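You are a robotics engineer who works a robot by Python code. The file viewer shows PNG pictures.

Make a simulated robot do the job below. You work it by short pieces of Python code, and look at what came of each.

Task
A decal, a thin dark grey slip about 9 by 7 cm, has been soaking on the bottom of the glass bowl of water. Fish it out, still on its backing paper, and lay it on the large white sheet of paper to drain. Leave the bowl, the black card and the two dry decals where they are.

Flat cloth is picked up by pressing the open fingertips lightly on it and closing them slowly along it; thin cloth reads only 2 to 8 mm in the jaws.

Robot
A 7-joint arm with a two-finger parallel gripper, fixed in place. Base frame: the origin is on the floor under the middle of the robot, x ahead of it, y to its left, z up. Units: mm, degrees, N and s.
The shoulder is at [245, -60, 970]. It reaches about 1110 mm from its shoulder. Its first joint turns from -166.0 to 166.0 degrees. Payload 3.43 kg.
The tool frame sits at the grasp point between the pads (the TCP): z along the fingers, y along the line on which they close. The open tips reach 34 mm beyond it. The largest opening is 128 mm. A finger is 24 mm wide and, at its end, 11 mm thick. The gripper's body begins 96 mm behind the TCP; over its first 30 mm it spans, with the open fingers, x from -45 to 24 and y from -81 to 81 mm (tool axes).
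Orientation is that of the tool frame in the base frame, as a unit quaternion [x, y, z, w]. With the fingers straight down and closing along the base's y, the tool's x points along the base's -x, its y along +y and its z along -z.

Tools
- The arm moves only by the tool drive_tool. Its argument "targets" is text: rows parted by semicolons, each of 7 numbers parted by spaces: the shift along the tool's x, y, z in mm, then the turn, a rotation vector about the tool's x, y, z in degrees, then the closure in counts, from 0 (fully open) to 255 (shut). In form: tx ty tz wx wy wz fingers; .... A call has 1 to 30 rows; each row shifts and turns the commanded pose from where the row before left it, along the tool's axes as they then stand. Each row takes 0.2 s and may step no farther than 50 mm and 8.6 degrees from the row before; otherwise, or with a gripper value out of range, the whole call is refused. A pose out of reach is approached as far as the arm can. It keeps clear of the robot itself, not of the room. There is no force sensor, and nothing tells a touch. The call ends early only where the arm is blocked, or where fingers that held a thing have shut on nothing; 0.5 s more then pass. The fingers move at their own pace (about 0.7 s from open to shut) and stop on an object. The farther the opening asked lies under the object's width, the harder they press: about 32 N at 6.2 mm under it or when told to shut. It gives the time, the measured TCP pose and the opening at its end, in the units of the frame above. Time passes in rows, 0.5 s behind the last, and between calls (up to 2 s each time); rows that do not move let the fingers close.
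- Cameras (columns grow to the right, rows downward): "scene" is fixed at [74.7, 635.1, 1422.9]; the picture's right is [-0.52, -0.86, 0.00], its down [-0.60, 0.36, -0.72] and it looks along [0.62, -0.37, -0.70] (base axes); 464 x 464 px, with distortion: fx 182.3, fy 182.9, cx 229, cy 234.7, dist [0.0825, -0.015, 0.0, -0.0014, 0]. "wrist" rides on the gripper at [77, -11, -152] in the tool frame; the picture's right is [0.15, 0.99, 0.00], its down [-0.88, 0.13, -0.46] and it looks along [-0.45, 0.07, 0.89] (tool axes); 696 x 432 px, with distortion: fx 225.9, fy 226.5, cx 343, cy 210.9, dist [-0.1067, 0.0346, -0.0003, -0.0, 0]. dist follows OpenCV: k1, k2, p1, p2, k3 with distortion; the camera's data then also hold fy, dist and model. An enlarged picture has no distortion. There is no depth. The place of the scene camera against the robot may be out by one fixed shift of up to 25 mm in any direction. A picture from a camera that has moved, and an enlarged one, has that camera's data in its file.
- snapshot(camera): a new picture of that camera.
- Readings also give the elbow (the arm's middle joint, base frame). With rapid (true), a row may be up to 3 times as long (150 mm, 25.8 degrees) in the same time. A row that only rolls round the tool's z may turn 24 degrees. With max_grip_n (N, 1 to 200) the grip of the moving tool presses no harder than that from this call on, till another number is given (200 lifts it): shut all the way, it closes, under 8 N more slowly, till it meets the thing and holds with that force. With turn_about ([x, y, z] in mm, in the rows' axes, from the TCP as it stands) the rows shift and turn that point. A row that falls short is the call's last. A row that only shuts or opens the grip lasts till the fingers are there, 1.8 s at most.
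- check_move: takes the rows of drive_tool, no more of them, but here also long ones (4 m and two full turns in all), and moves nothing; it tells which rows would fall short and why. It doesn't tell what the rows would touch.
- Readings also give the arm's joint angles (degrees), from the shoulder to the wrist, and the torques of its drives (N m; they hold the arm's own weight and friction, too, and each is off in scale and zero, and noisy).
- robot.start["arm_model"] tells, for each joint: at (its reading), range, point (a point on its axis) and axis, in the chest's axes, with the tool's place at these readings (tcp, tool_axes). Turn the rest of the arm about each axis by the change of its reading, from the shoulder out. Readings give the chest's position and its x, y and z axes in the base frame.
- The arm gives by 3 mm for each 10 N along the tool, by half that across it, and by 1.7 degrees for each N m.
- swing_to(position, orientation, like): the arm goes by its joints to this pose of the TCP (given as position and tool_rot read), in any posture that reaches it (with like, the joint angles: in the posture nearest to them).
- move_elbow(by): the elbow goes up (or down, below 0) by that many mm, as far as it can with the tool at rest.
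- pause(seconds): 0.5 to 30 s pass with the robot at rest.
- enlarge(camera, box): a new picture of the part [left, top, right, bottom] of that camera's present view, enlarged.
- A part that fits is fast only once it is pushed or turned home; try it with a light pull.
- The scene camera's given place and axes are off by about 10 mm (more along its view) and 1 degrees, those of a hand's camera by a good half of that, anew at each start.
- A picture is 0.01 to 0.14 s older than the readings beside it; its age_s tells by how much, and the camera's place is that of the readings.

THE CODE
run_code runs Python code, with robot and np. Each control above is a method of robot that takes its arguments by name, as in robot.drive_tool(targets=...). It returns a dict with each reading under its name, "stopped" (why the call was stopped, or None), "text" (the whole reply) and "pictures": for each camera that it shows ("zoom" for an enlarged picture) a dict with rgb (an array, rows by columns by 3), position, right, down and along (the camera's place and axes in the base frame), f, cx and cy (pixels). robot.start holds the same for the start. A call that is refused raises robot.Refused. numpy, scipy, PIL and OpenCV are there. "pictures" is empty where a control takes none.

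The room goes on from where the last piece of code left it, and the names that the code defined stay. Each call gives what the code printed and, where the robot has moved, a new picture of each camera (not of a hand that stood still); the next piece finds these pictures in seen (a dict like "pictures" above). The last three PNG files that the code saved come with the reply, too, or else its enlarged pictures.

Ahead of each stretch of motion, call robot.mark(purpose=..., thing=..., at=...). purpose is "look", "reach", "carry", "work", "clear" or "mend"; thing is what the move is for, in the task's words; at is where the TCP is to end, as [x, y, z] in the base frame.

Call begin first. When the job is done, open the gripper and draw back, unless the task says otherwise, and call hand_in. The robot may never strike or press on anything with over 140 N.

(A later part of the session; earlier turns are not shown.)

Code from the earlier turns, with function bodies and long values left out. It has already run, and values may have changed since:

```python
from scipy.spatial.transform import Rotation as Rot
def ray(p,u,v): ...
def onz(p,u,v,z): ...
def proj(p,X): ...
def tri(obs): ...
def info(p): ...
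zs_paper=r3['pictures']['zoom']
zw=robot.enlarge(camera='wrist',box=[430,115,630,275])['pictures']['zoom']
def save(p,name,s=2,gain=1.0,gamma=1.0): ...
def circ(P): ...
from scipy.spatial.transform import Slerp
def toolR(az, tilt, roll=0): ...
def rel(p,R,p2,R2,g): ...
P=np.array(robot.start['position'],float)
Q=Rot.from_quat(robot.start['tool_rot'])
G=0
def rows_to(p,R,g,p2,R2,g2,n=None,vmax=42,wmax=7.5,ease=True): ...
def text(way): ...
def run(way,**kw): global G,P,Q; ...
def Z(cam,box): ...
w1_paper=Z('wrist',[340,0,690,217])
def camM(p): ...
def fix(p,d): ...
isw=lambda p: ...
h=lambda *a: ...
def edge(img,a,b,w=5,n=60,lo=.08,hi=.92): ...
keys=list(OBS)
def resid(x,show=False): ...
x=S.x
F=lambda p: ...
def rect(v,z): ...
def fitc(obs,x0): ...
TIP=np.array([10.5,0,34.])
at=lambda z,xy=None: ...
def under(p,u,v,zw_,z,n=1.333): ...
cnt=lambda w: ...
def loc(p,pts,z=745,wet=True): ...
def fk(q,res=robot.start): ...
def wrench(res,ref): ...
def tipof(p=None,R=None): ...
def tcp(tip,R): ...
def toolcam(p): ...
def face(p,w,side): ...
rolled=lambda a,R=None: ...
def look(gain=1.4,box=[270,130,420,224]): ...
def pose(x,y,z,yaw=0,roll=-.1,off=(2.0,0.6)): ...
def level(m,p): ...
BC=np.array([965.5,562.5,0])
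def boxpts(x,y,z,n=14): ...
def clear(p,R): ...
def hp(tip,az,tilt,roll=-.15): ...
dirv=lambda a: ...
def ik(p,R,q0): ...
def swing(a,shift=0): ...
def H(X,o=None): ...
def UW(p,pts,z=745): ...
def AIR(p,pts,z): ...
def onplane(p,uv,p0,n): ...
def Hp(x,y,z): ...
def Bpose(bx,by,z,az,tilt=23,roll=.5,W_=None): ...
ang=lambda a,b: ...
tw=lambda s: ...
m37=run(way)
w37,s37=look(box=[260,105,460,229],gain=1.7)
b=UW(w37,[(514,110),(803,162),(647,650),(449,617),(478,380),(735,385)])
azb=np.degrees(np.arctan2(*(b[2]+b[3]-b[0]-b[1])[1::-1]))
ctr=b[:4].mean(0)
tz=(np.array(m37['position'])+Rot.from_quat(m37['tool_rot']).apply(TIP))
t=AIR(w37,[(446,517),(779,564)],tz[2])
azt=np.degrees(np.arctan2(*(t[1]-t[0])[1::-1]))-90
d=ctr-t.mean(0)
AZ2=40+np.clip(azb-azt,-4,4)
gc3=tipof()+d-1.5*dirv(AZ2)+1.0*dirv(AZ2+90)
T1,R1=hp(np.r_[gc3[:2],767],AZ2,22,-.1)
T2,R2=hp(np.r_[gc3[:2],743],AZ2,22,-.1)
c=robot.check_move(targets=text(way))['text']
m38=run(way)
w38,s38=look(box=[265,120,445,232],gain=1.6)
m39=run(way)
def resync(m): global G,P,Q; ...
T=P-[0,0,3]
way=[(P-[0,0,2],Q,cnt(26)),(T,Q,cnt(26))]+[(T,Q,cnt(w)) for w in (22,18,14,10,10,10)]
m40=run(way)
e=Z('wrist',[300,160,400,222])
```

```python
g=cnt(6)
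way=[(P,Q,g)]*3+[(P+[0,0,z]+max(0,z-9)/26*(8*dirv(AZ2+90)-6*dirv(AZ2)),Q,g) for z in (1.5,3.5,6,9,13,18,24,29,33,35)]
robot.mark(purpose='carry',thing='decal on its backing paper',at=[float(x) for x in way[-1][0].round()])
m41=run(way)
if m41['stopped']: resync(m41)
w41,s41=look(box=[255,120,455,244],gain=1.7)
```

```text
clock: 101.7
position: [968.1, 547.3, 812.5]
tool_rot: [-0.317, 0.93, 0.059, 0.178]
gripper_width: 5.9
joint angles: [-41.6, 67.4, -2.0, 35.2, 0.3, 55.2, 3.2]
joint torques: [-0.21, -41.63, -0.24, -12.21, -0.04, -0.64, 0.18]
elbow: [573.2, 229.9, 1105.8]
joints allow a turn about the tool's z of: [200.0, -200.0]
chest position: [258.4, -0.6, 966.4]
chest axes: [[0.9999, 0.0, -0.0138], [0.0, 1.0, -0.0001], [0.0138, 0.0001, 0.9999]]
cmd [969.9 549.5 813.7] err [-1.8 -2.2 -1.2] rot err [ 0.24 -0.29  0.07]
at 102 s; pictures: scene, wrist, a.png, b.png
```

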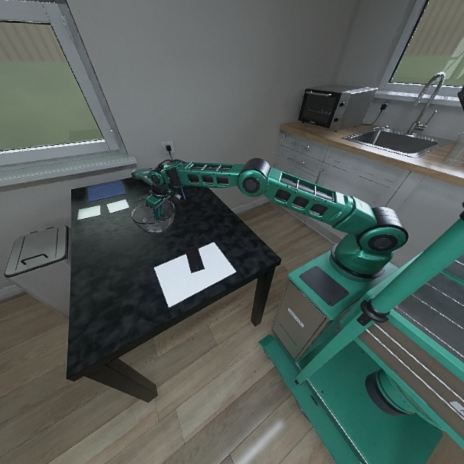

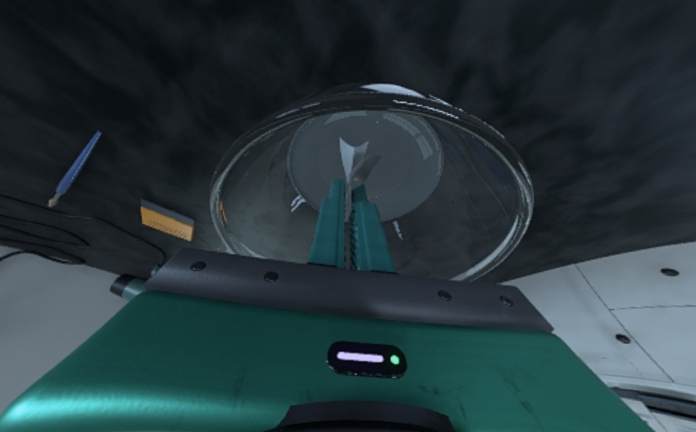

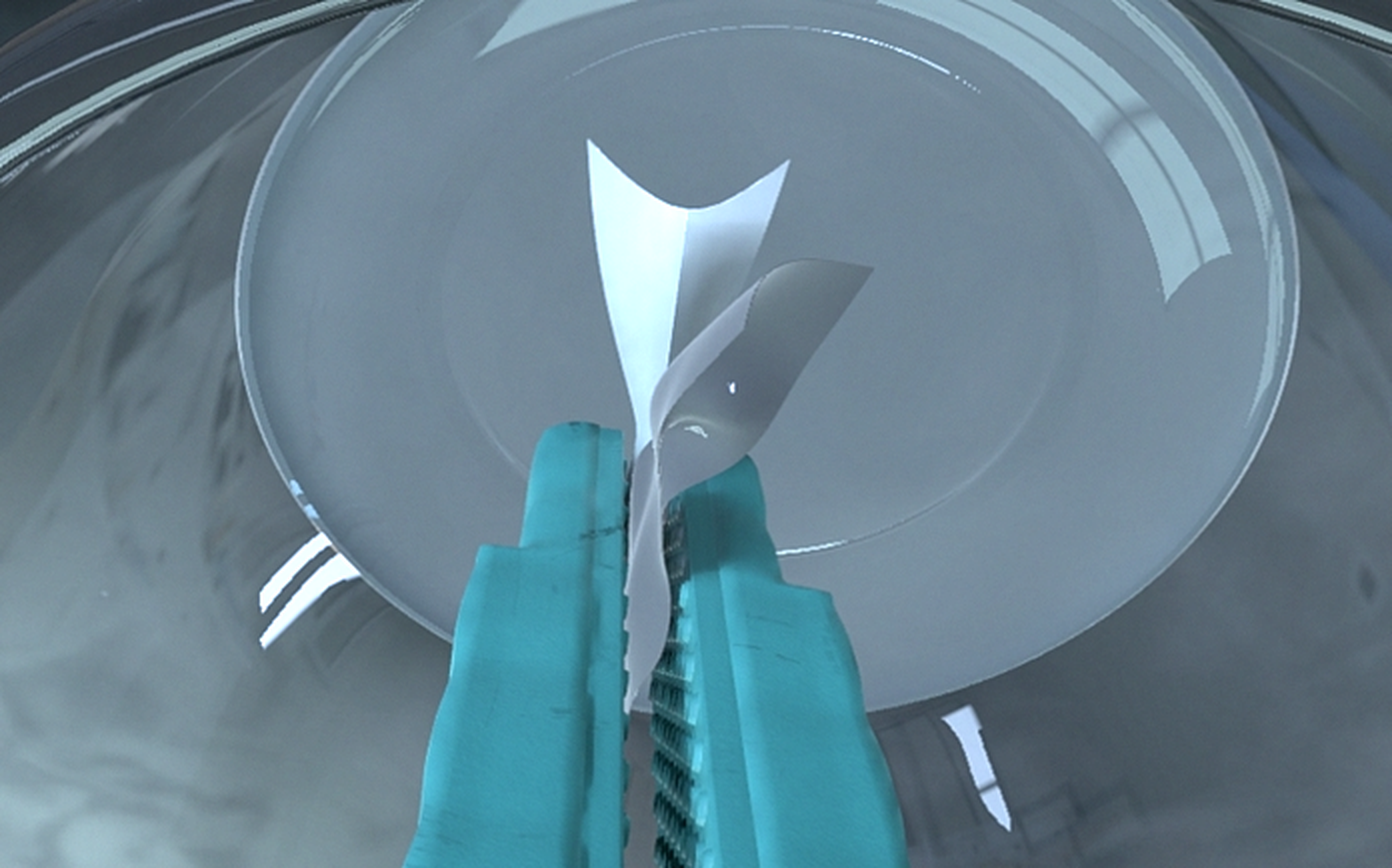

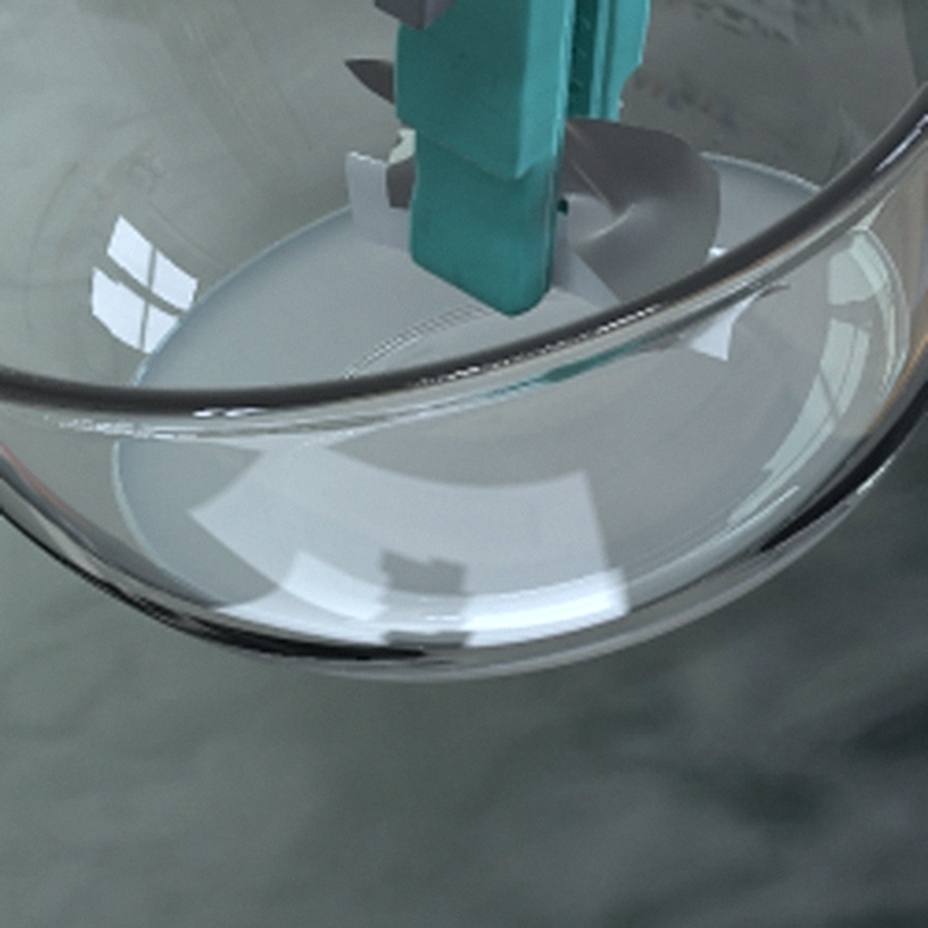

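```python
from scipy.interpolate import PchipInterpolator
t0=tipof();Tg=np.array([590,595,757.]);bk=-dirv(20)
K=np.array([t0,np.r_[(t0-18*dirv(38))[:2],838],np.r_[(t0-22*dirv(38)+25*bk)[:2],872],np.r_[(t0-22*dirv(38)+90*dirv(180))[:2],884],[770,548,872],[650,582,820],[597,594,780],Tg])
sK=np.r_[0,np.cumsum(np.linalg.norm(np.diff(K,axis=0),axis=1))];sp=PchipInterpolator(sK,K)
AZP=3;_,Rp=hp(Tg,AZP,21,-.1);sl=Slerp([0,1],Rot.concatenate([Q,Rp]))
way=[]
for i in range(1,29):
    t=i/28;s=t*t*(3-2*t);u=np.clip((s-.15)/.75,0,1);R=sl(u*u*(3-2*u));way.append((tcp(sp(s*sK[-1]),R),R,G))
STRIP=np.array([[10.5+a*.93,y,34+a*.37] for a in np.linspace(-46,46,12) for y in (-15,0,25)])
def sclear(p,R):
    X=p+R.apply(STRIP);r=np.linalg.norm(X[:,:2]-BC[:2],axis=1);return round(np.hypot(r-103.7,X[:,2]-842.2).min()-3.7)
c=robot.check_move(targets=text(way))['text'];print([sclear(p,R) for p,R,g in way],min(clear(p,R) for p,R,g in way),c)
assert 'every row' in c and min(sclear(p,R) for p,R,g in way)>18
robot.mark(purpose='carry',thing='decal on its backing paper, to the white sheet',at=[float(x) for x in way[-1][0].round()])
m42=run(way)
if m42['stopped']: resync(m42)
print(proj(F(robot.start['pictures']['scene']),[[590,595,740]]))
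def look2(box=[255,115,455,239],gain=1.1,sbox=[157,248,203,294]):
    a=Z('wrist',box);b=Z('scene',sbox);save(a,'a.png',2,gain,.8);save(b,'b.png',2,gain,.8);return a,b
w42,s42=look2()
```

```text
[65, 63, 61, 61, 65, 55, 39, 21, 6, 5, 22, 37, 53, 68, 81, 96, 113, 131, 150, 168, 186, 203, 218, 227, 233, 237, 239, 240] 50.5 every row is in reach
Traceback (most recent call last):
  File "code75", line 14, in <module>
    assert 'every row' in c and min(sclear(p,R) for p,R,g in way)>18
           ^^^^^^^^^^^^^^^^^^^^^^^^^^^^^^^^^^^^^^^^^^^^^^^^^^^^^^^^^
AssertionError
at 102 s; pictures: scene, wrist
```

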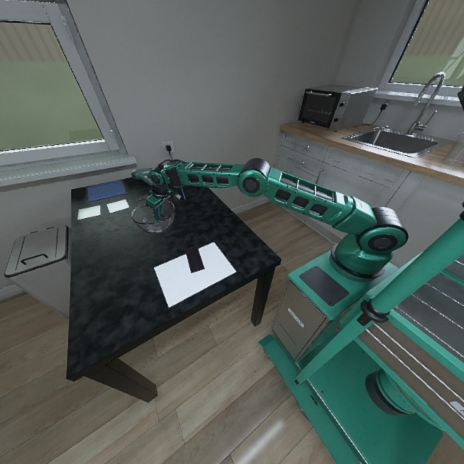

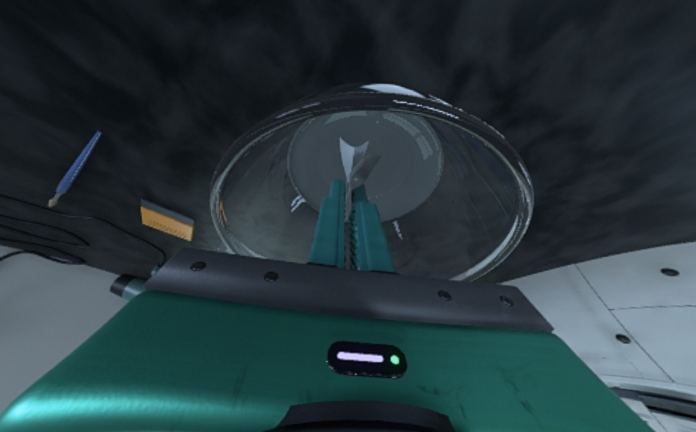

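```python
STRIP=np.array([[10.5+a*.93,y,34-a*.37] for a in np.linspace(-46,46,12) for y in (-15,0,25)])
print((P+Q.apply(STRIP))[::11].round())
print([sclear(p,R) for p,R,g in way])
assert min(sclear(p,R) for p,R,g in way)>18
robot.mark(purpose='carry',thing='decal on its backing paper, to the white sheet',at=[float(x) for x in way[-1][0].round()])
m42=run(way)
if m42['stopped']: resync(m42)
print(proj(F(robot.start['pictures']['scene']),[[590,595,740]]))
def look2(box=[255,115,455,239],gain=1.1,sbox=[157,252,203,298]):
    a=Z('wrist',box);b=Z('scene',sbox);save(a,'a.png',2,gain,.8);save(b,'b.png',2,gain,.8);return a,b
w42,s42=look2()
```

```text
[[1017.  567.  778.]
 [ 973.  584.  778.]
 [ 962.  543.  778.]
 [ 945.  511.  779.]]
[74, 70, 62, 52, 41, 30, 23, 25, 30, 36, 38, 37, 34, 37, 52, 72, 93, 115, 136, 156, 176, 195, 211, 222, 229, 234, 237, 238]
clock: 107.7
position: [584.4, 592.3, 790.1]
tool_rot: [-0.027, 0.982, 0.008, 0.185]
gripper_width: 5.9
joint angles: [-69.3, 46.8, 7.4, 83.3, 33.5, 37.0, 47.4]
joint torques: [-0.44, -34.8, 0.86, -9.46, 0.51, -0.55, 0.26]
elbow: [366.4, 278.6, 1249.0]
joints allow a turn about the tool's z of: [150.0, -280.0]
chest position: [258.3, -0.6, 966.4]
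chest axes: [[0.9999, 0.0, -0.0137], [0.0, 1.0, -0.0001], [0.0137, 0.0001, 0.9999]]
cmd [587.6 594.9 792.5] err [-3.2 -2.6 -2.4] rot err [-0.48 -0.35 -0.04]
[[176.26394888 278.95168824]]
at 108 s; pictures: scene, wrist, a.png, b.png
```

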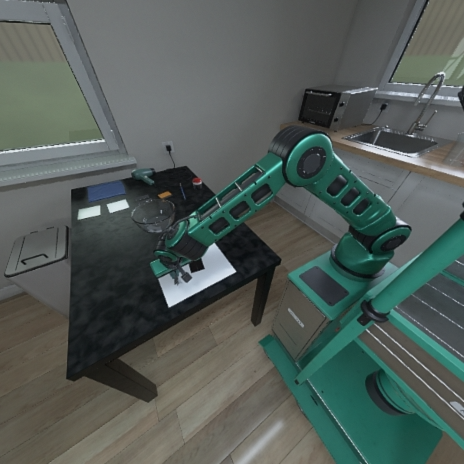

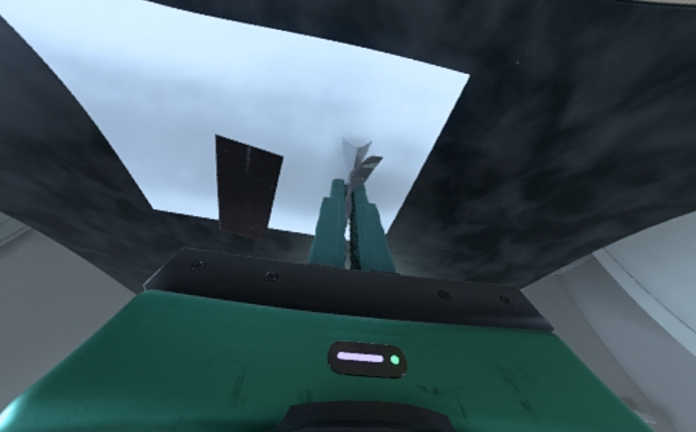

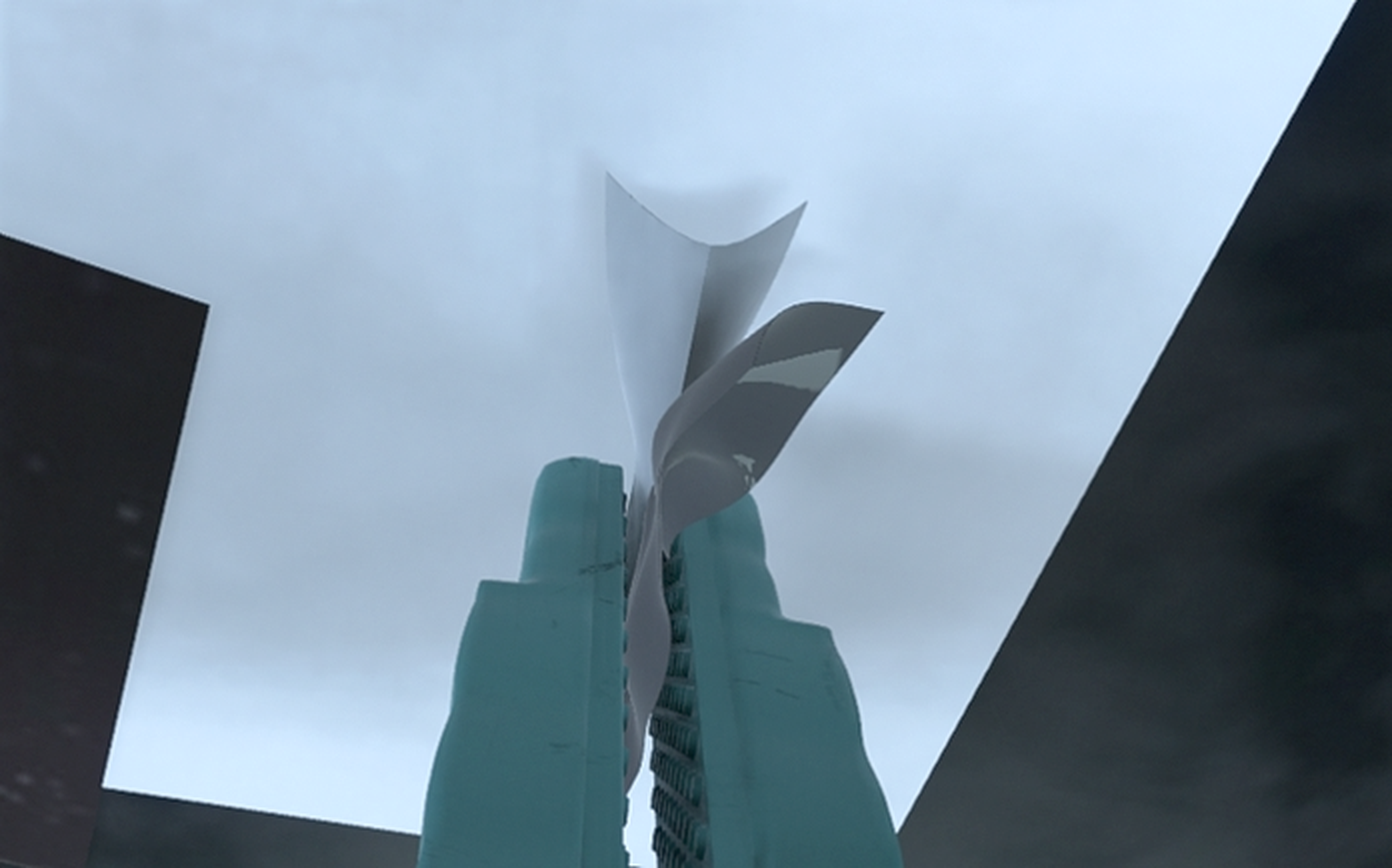

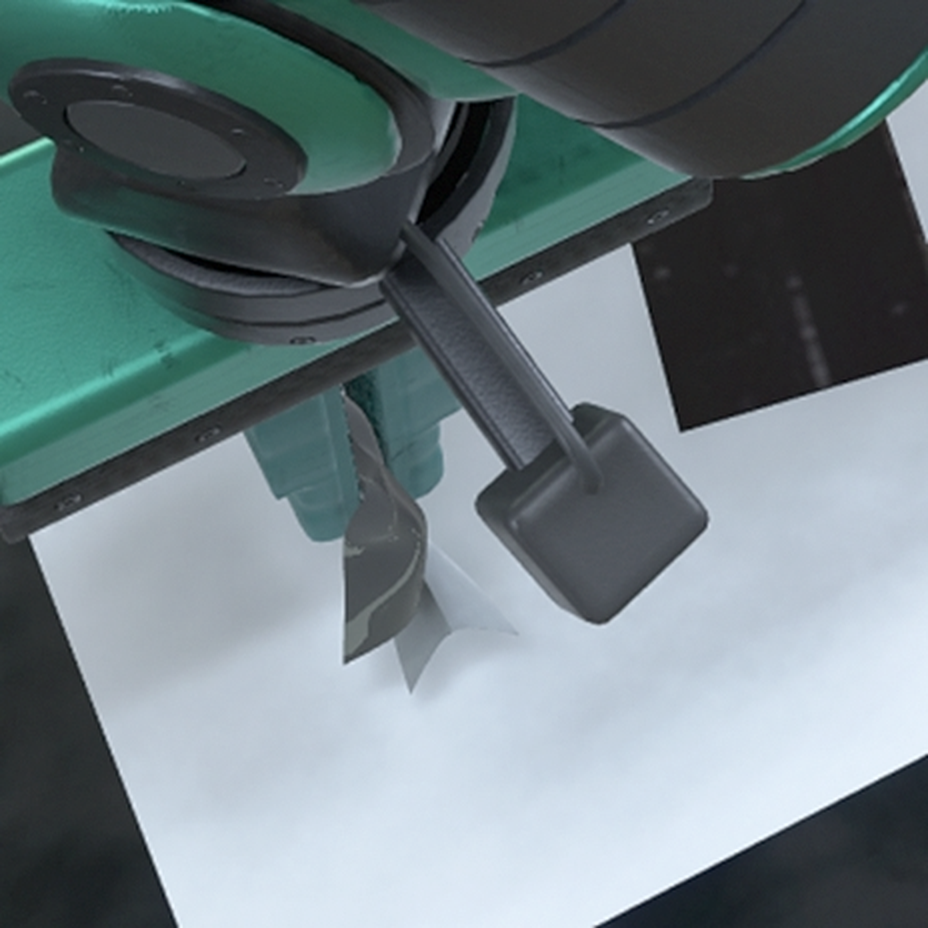

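```python
wa=Z('wrist',[120,40,500,276]);save(wa,'a.png',2)
KP={k:x[18+3*i:21+3*i] for i,k in enumerate(keys)}
print({k:(proj(F(wa),KP[k])*2).round() for k in ('nl','fr','cnl','cnr')})
print(tri([(F(w42),*h(209,305)),(F(w1_paper),*h(701,167)),(F(zw),349,220),(F(zs_paper),212,247.5)]))
for a,b in (((607,172),(520,636)),((808,201),(411,694)),((885,312),(343,664))):
    print(tri([(F(w42),*h(*a)),(F(s42),*h(*b))]),AIR(w42,[a],755).round(1))
print(np.array(m42['position'])+Rot.from_quat(m42['tool_rot']).apply(TIP))
```

```text
{'nl': array([[1280.,  138.]]), 'fr': array([[133., 622.]]), 'cnl': array([[617., 442.]]), 'cnr': array([[367., 353.]])}
(array([586.09781635, 531.96154572, 737.82063948]), [np.float64(0.43492518323042045), np.float64(0.8883639151216272), np.float64(1.2990271471174164), np.float64(0.3286621755197223)])
(array([550.85085583, 579.87594667, 746.73192431]), [np.float64(0.29091085898496344), np.float64(0.2909108589849772)]) [[546.4 579.6 755. ]]
(array([547.97337371, 603.12834065, 749.3367218 ]), [np.float64(0.3122774906523915), np.float64(0.3122774906522774)]) [[545.1 602.1 755. ]]
(array([551.6878379 , 612.59121413, 763.22222559]), [np.float64(0.21160313487902752), np.float64(0.2116031348789226)]) [[557.2 615.  755. ]]
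[586.98151364 592.64838324 754.61106628]
at 108 s; pictures: a.png
```

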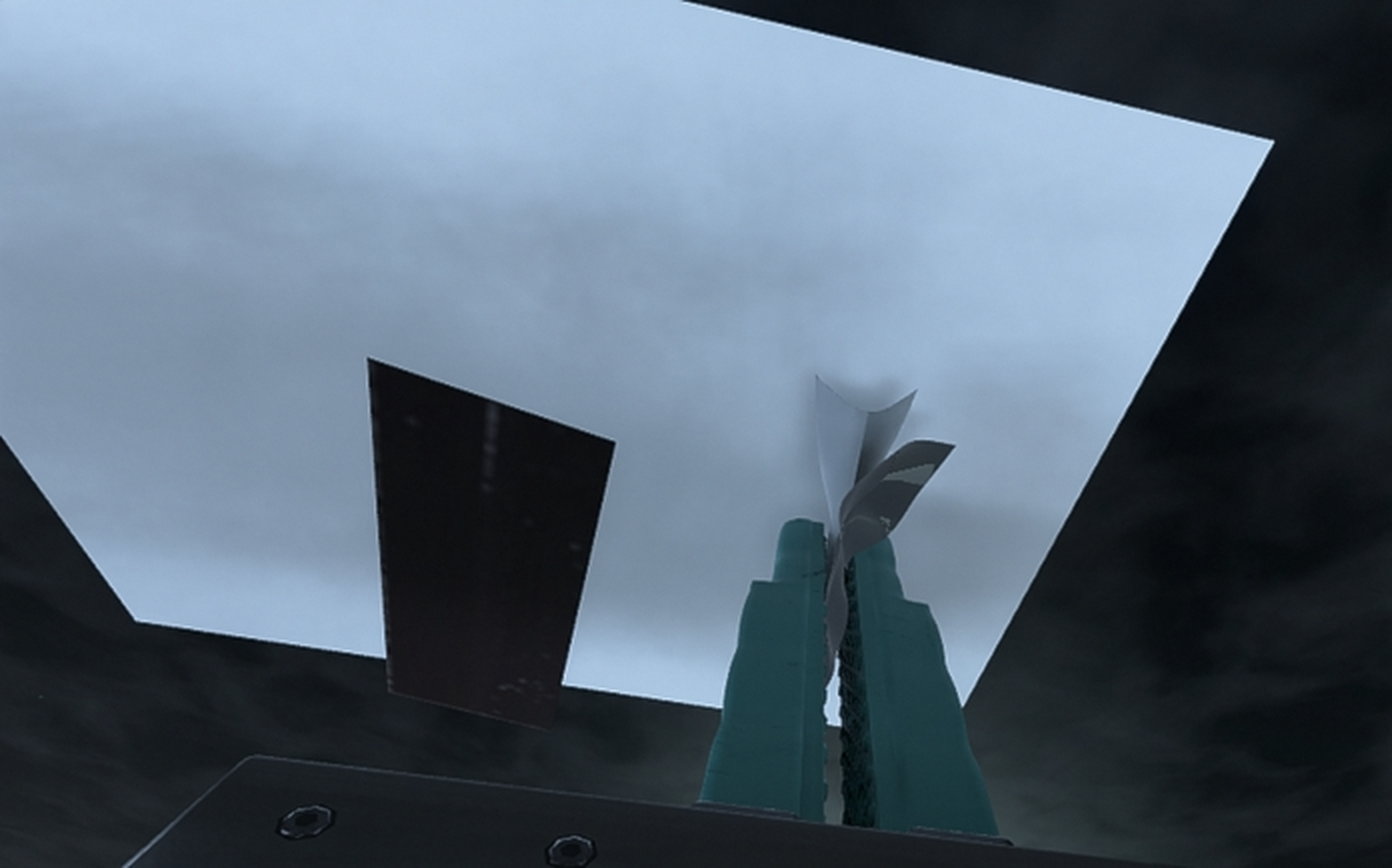

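```python
tp=np.array([590,602,743.6])
T1,R1=hp(tp,AZP,14,4)
way=rows_to(P,Q,G,T1,R1,G,n=6)
ws=[10,14,18,22,26,26,26]
for i,w in enumerate(ws):
    s=(([6]+ws)[i]-6)/20
    p,R=hp(tp-s*11*dirv(AZP+90)+[0,0,.5*s],AZP,14,4-3*s);way.append((p,R,cnt(w)))
robot.mark(purpose='carry',thing='decal on its backing paper: lay it on the white sheet',at=[float(x) for x in way[-1][0].round()])
m43=run(way)
if m43['stopped']: resync(m43)
w43,s43=look2()
```

```text
clock: 110.8
position: [589.2, 588.4, 778.1]
tool_rot: [-0.025, 0.992, 0.015, 0.125]
gripper_width: 26.0
joint angles: [-64.1, 47.2, 10.5, 82.7, 28.1, 39.7, 47.6]
joint torques: [-0.4, -34.47, 1.21, -9.46, 0.44, -0.47, 0.29]
elbow: [398.4, 269.7, 1251.0]
joints allow a turn about the tool's z of: [150.0, -280.0]
chest position: [258.2, -0.6, 966.5]
chest axes: [[0.9999, 0.0, -0.0137], [0.0, 1.0, 0.0], [0.0137, 0.0, 0.9999]]
cmd [592.6 590.5 779.6] err [-3.4 -2.1 -1.5] rot err [-0.35 -0.4   0.03]
at 111 s; pictures: scene, wrist, a.png, b.png
```

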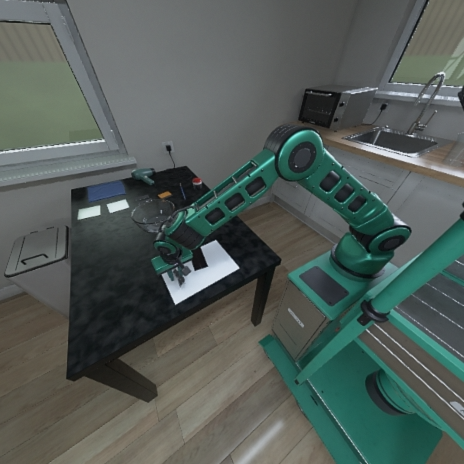

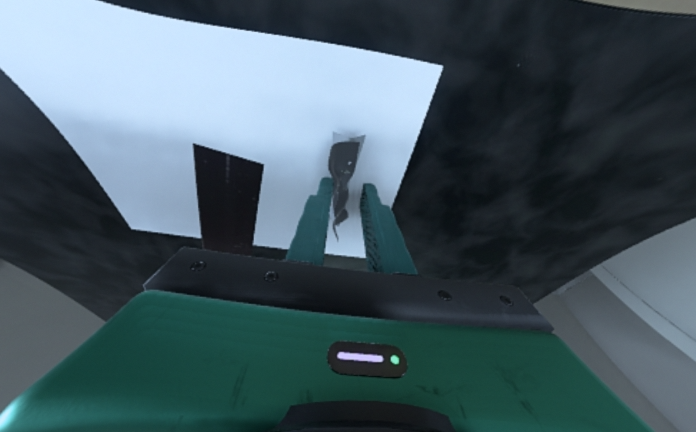

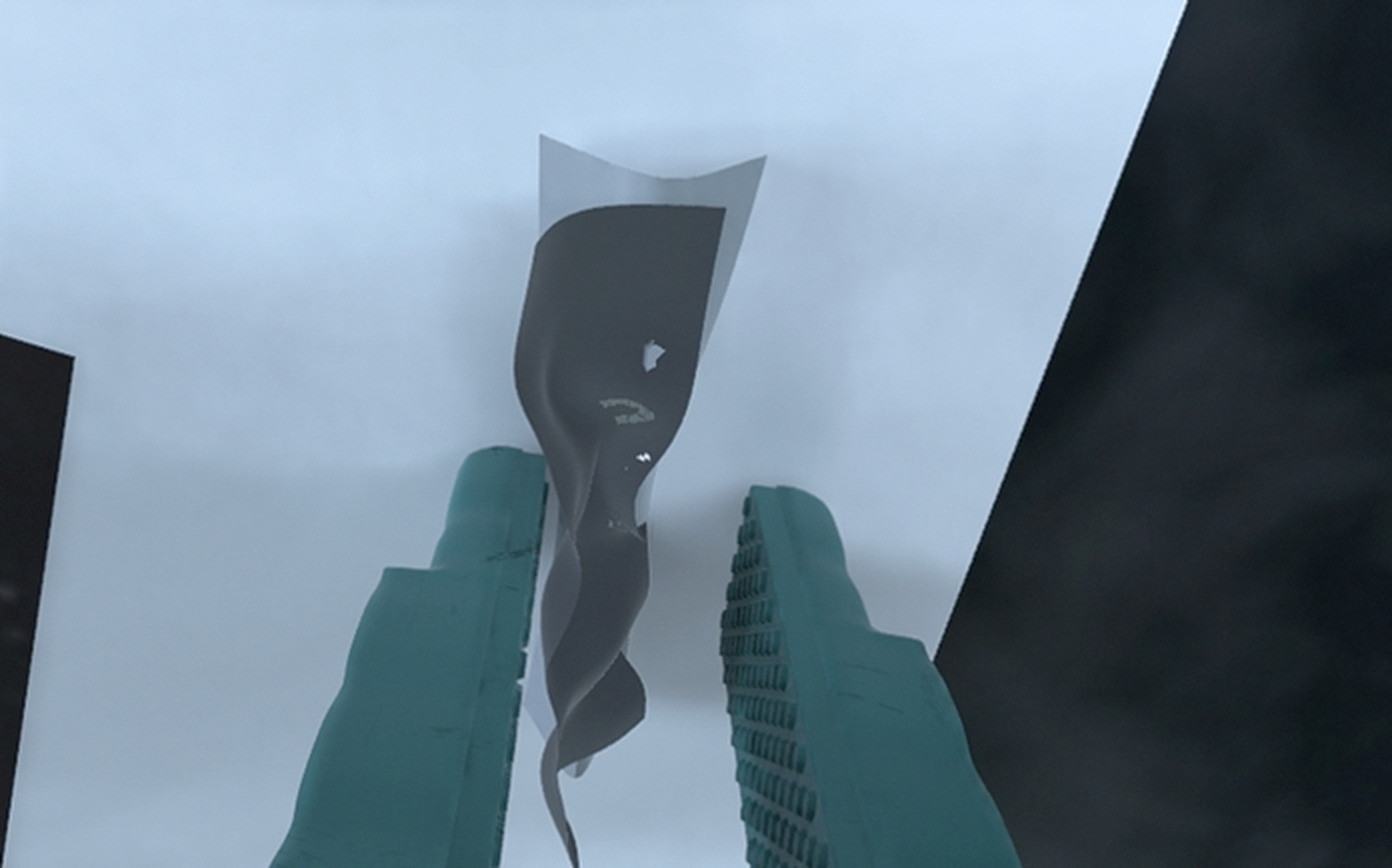

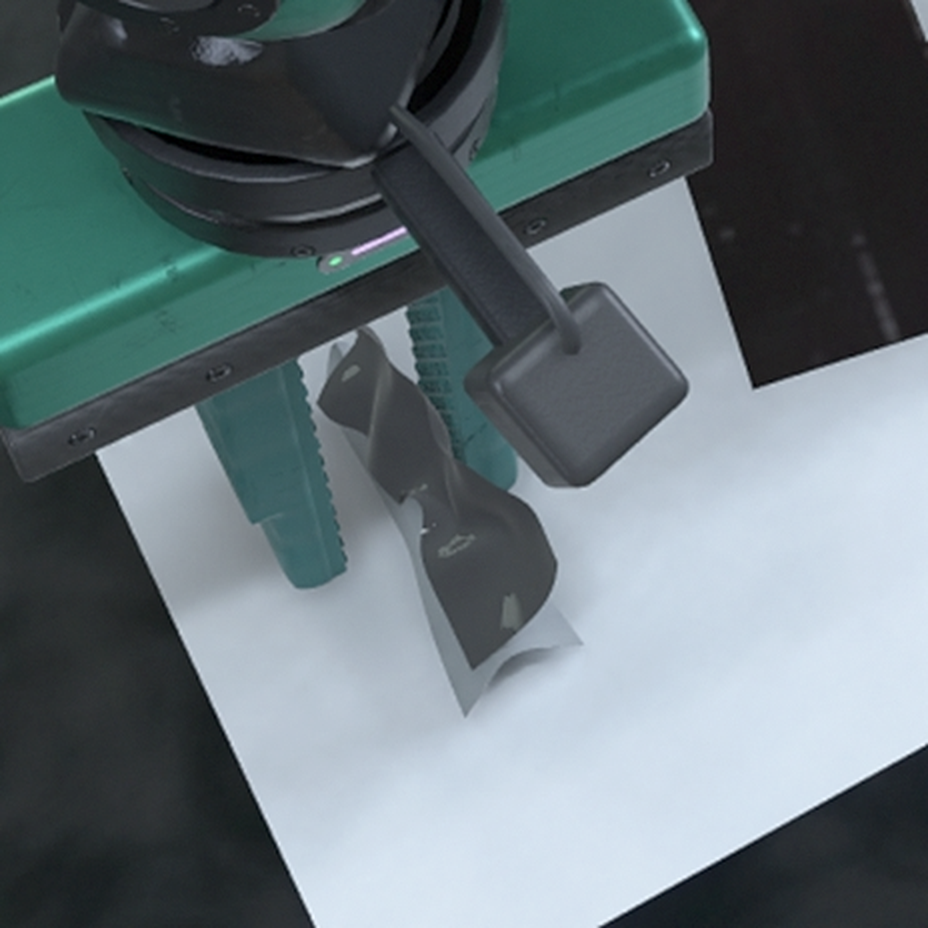

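```python
sp1=Z('scene',[140,215,250,325])
A=zs_paper['rgb'].astype(float).mean(2);B=sp1['rgb'].astype(float).mean(2)
save(np.dstack([A,B,B]),'a.png',2,1.0,.7)
wb=Z('wrist',[110,40,490,276]);save(wb,'b.png',2,1,.8)
print({k:(proj(F(wb),KP[k])*2).round() for k in ('nl','fr','cnl','cnr')})
print(np.array(m43['position'])+Rot.from_quat(m43['tool_rot']).apply([[11.5,-13,34],[11.5,-24,34],[11.5,13,34]]))
```

```text
{'nl': array([[1333.,  150.]]), 'fr': array([[128., 684.]]), 'cnl': array([[661., 473.]]), 'cnr': array([[404., 381.]])}
[[587.16869637 576.11877758 742.01267007]
 [587.75523023 565.13746751 741.75419939]
 [585.78234362 602.07460139 742.62360078]]
at 111 s; pictures: a.png, b.png
```

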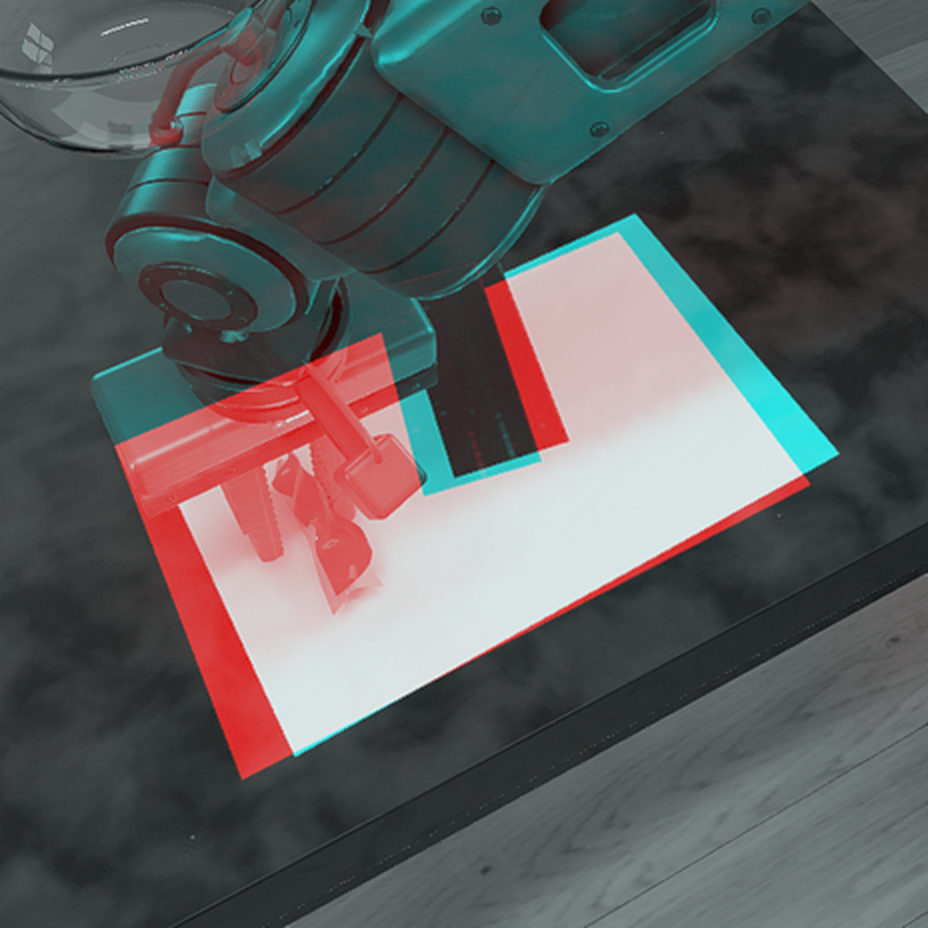

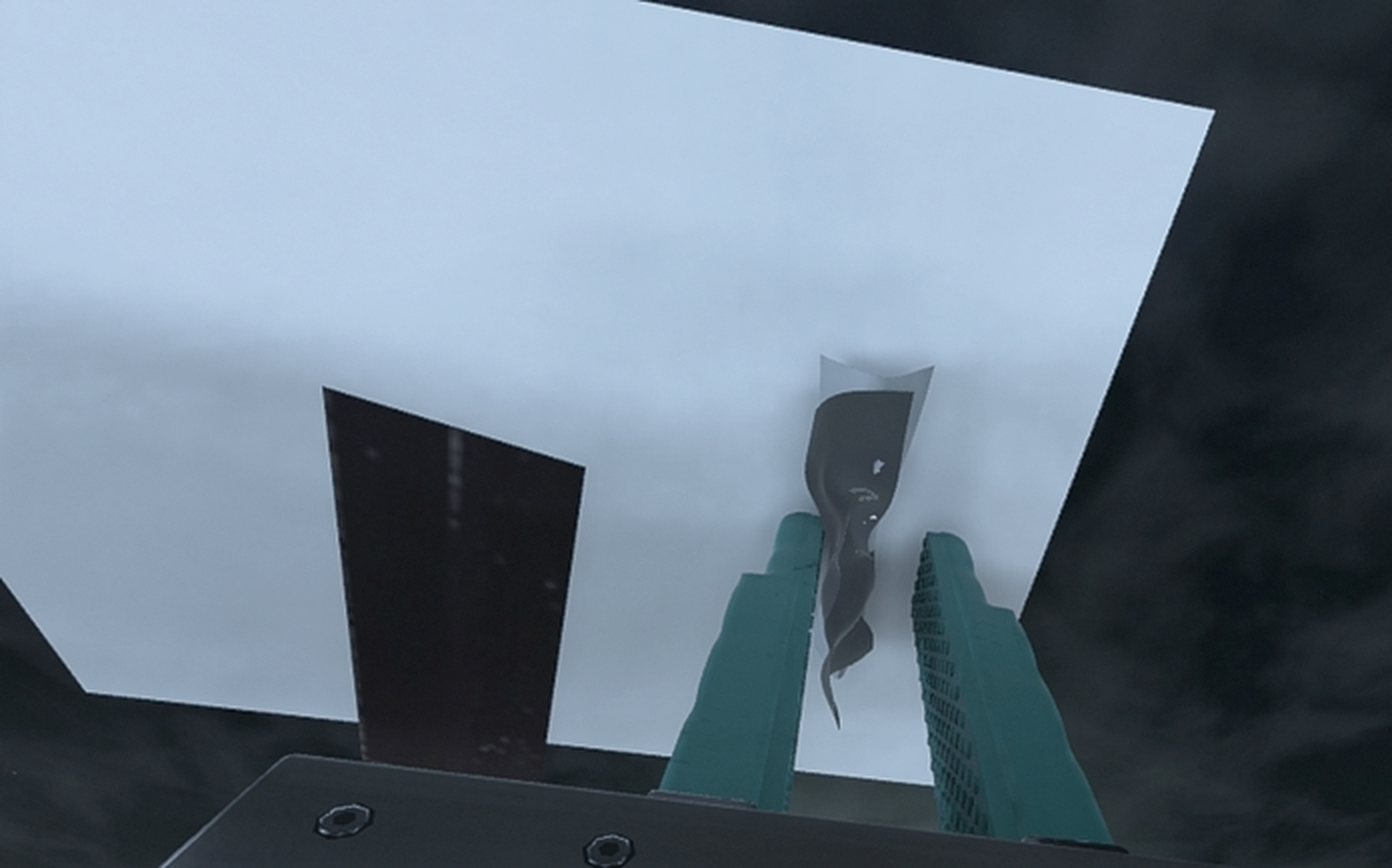

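```python
def shift_report(p,pts):
    old=[(242,778),(810,482),(618,232),(424,495),(541,462)]
    D=AIR(p,pts,738)-AIR(zs_paper,old,738);print(D[:,:2].round(1));return D
D=shift_report(sp1,[(296,757),(840,453),(635,213),(455,477),(569,440)])
t0=tipof();T1,R1=hp(t0-[0,0,1.5],AZP,14,.5);T2,R2=hp(t0+[-1.5,19.5,-1.5],AZP-1.5,14,.5)
robot.mark(purpose='mend',thing='white sheet and black card: slide them back in place',at=[float(x) for x in T2.round()])
m44=run(rows_to(P,Q,G,T1,R1,G,n=2)+rows_to(T1,R1,G,T2,R2,G,n=7))
if m44['stopped']: resync(m44)
w44,s44=look2()
sp1=Z('scene',[140,215,250,325]);B=sp1['rgb'].astype(float).mean(2);save(np.dstack([A,B,B]),'c.png',2,1.0,.7)
```

```text
[[ -3.  -23.6]
 [  7.1 -23. ]
 [  8.8 -16.1]
 [  2.  -17.9]
 [  5.  -18.6]]
clock: 113.4
position: [589.1, 606.9, 777.2]
tool_rot: [-0.012, 0.992, 0.007, 0.126]
gripper_width: 26.3
joint angles: [-66.0, 49.8, 9.4, 77.3, 29.9, 43.1, 47.8]
joint torques: [-0.64, -32.35, 1.45, -8.97, 0.04, -0.41, 0.23]
elbow: [386.2, 285.9, 1234.7]
joints allow a turn about the tool's z of: [150.0, -280.0]
chest position: [258.2, -0.7, 966.5]
chest axes: [[0.9999, 0.0, -0.0136], [0.0, 1.0, 0.0], [0.0136, 0.0, 0.9999]]
cmd [591.  610.3 778.1] err [-1.9 -3.4 -0.9] rot err [-0.11 -0.49  0.06]
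at 114 s; pictures: scene, wrist, a.png, b.png, c.png
```

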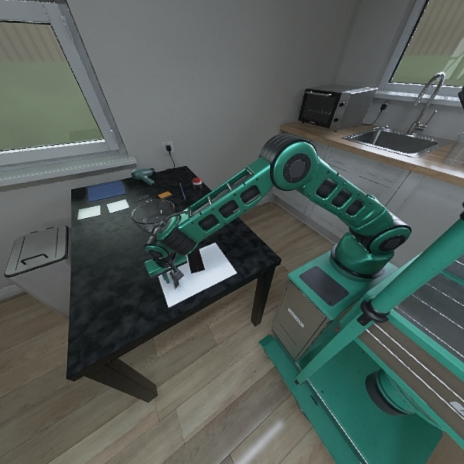

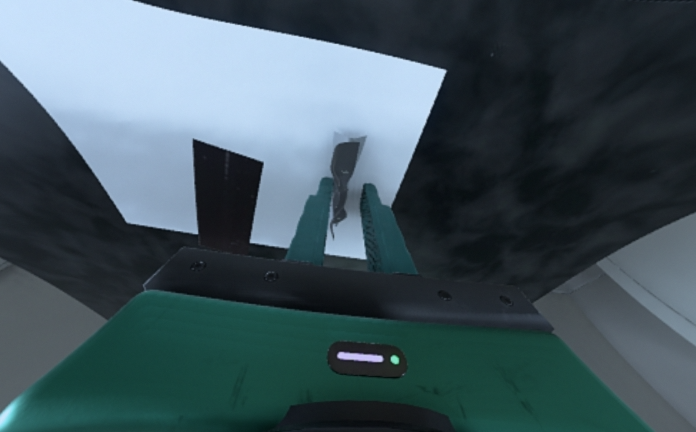

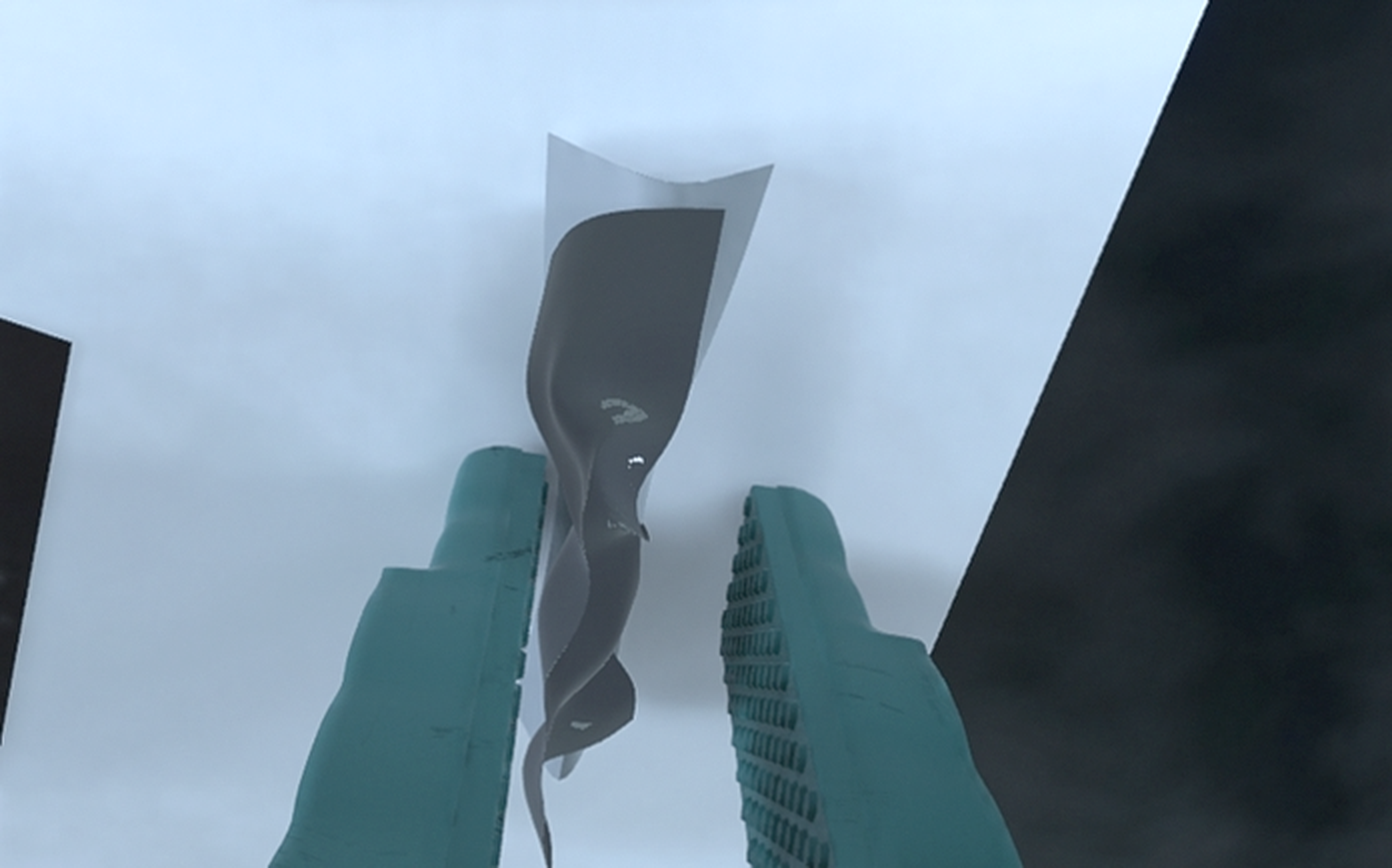

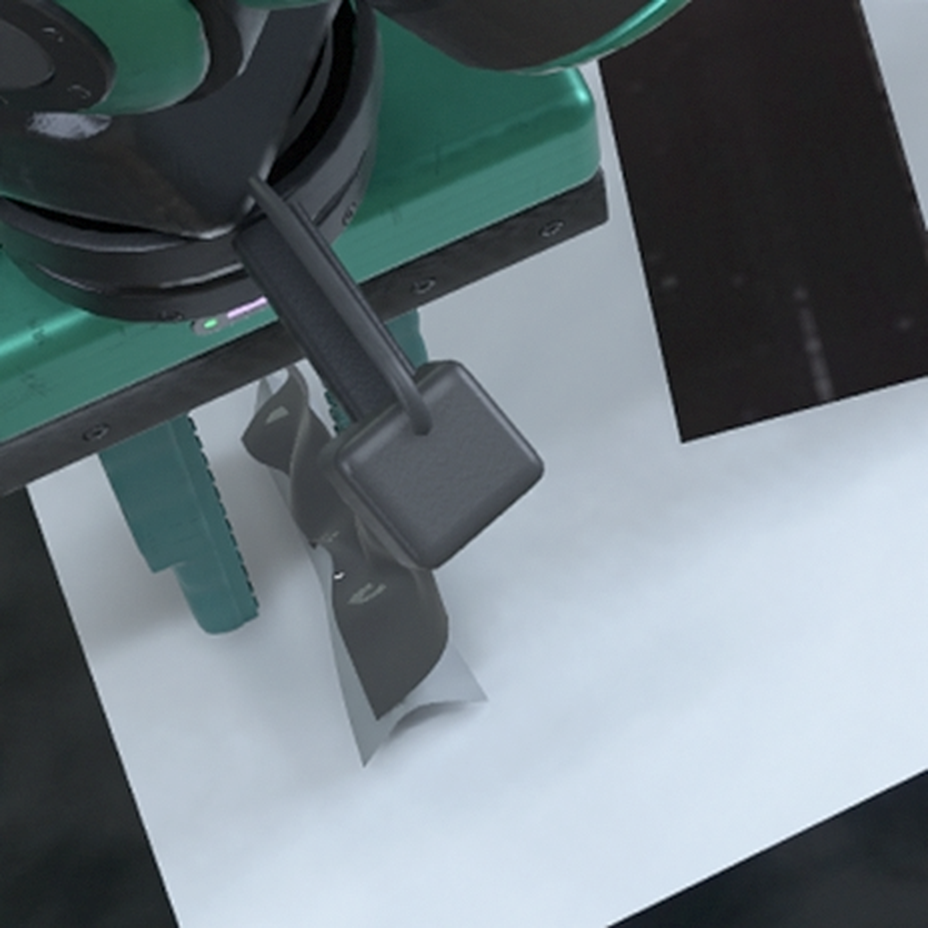

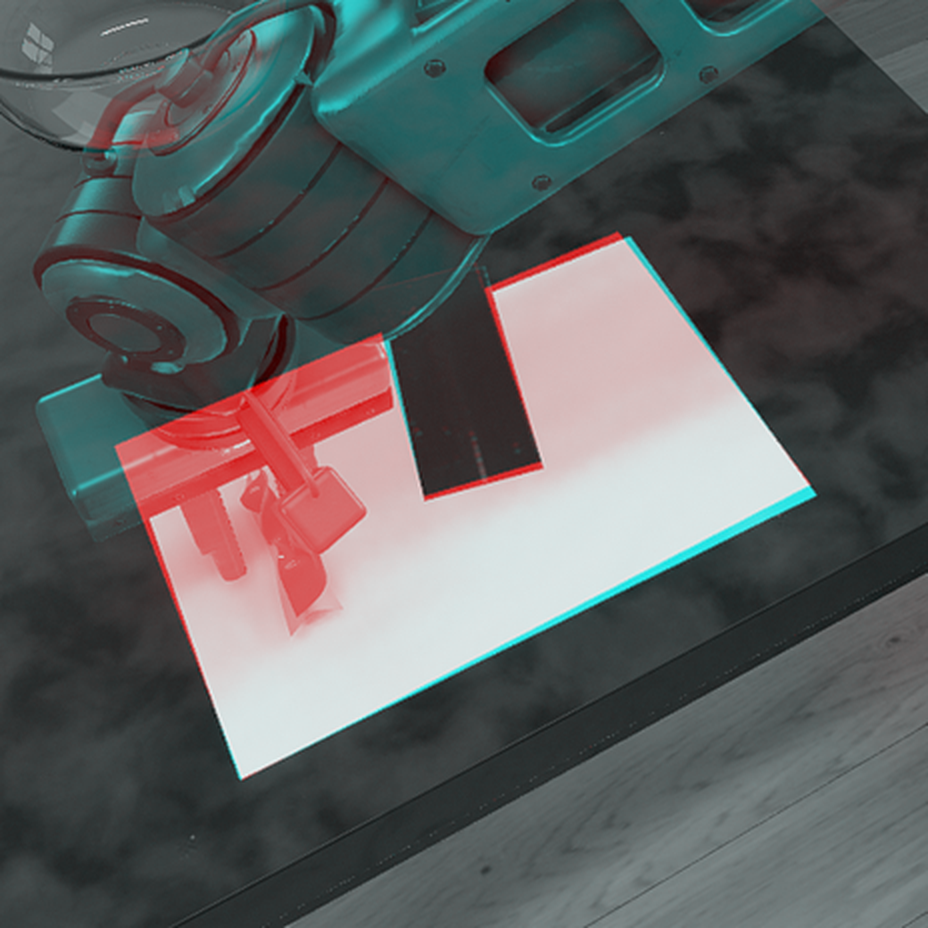

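```python
t0=tipof();AZP=1.5
way=[(*hp(t0+[0,0,z],AZP,14,0),G) for z in (2,5)]
for dy,z,w in [(0,6,31),(-1.5,7,37),(-3.5,9,43),(-5,15,46),(-6,27,46),(-7,42,46),(-9,52,46)]:
    way.append((*hp(t0+[0,dy,z],AZP,14,0),cnt(w)))
T2,R2=hp([570,580,800],AZP,5,-.3)
way+=rows_to(way[-1][0],way[-1][1],cnt(46),T2,R2,cnt(36),n=5)
robot.mark(purpose='reach',thing='decal on the sheet: press it flat',at=[float(x) for x in T2.round()])
m45=run(way)
if m45['stopped']: resync(m45)
w45,s45=look2(box=[270,95,470,219])
```

```text
clock: 117.3
position: [576.1, 576.4, 832.4]
tool_rot: [-0.013, 0.999, -0.002, 0.047]
gripper_width: 35.1
joint angles: [-60.2, 44.0, 13.8, 79.1, 26.0, 52.8, 47.0]
joint torques: [-1.14, -33.56, 1.89, -10.37, 0.11, -0.32, 0.2]
elbow: [408.3, 247.4, 1268.7]
joints allow a turn about the tool's z of: [160.0, -280.0]
chest position: [258.3, -0.6, 966.4]
chest axes: [[0.9999, 0.0, -0.0137], [0.0, 1.0, -0.0001], [0.0137, 0.0001, 0.9999]]
cmd [577.5 580.4 834.8] err [-1.4 -4.  -2.4] rot err [ 0.   -0.38  0.02]
at 117 s; pictures: scene, wrist, a.png, b.png
```

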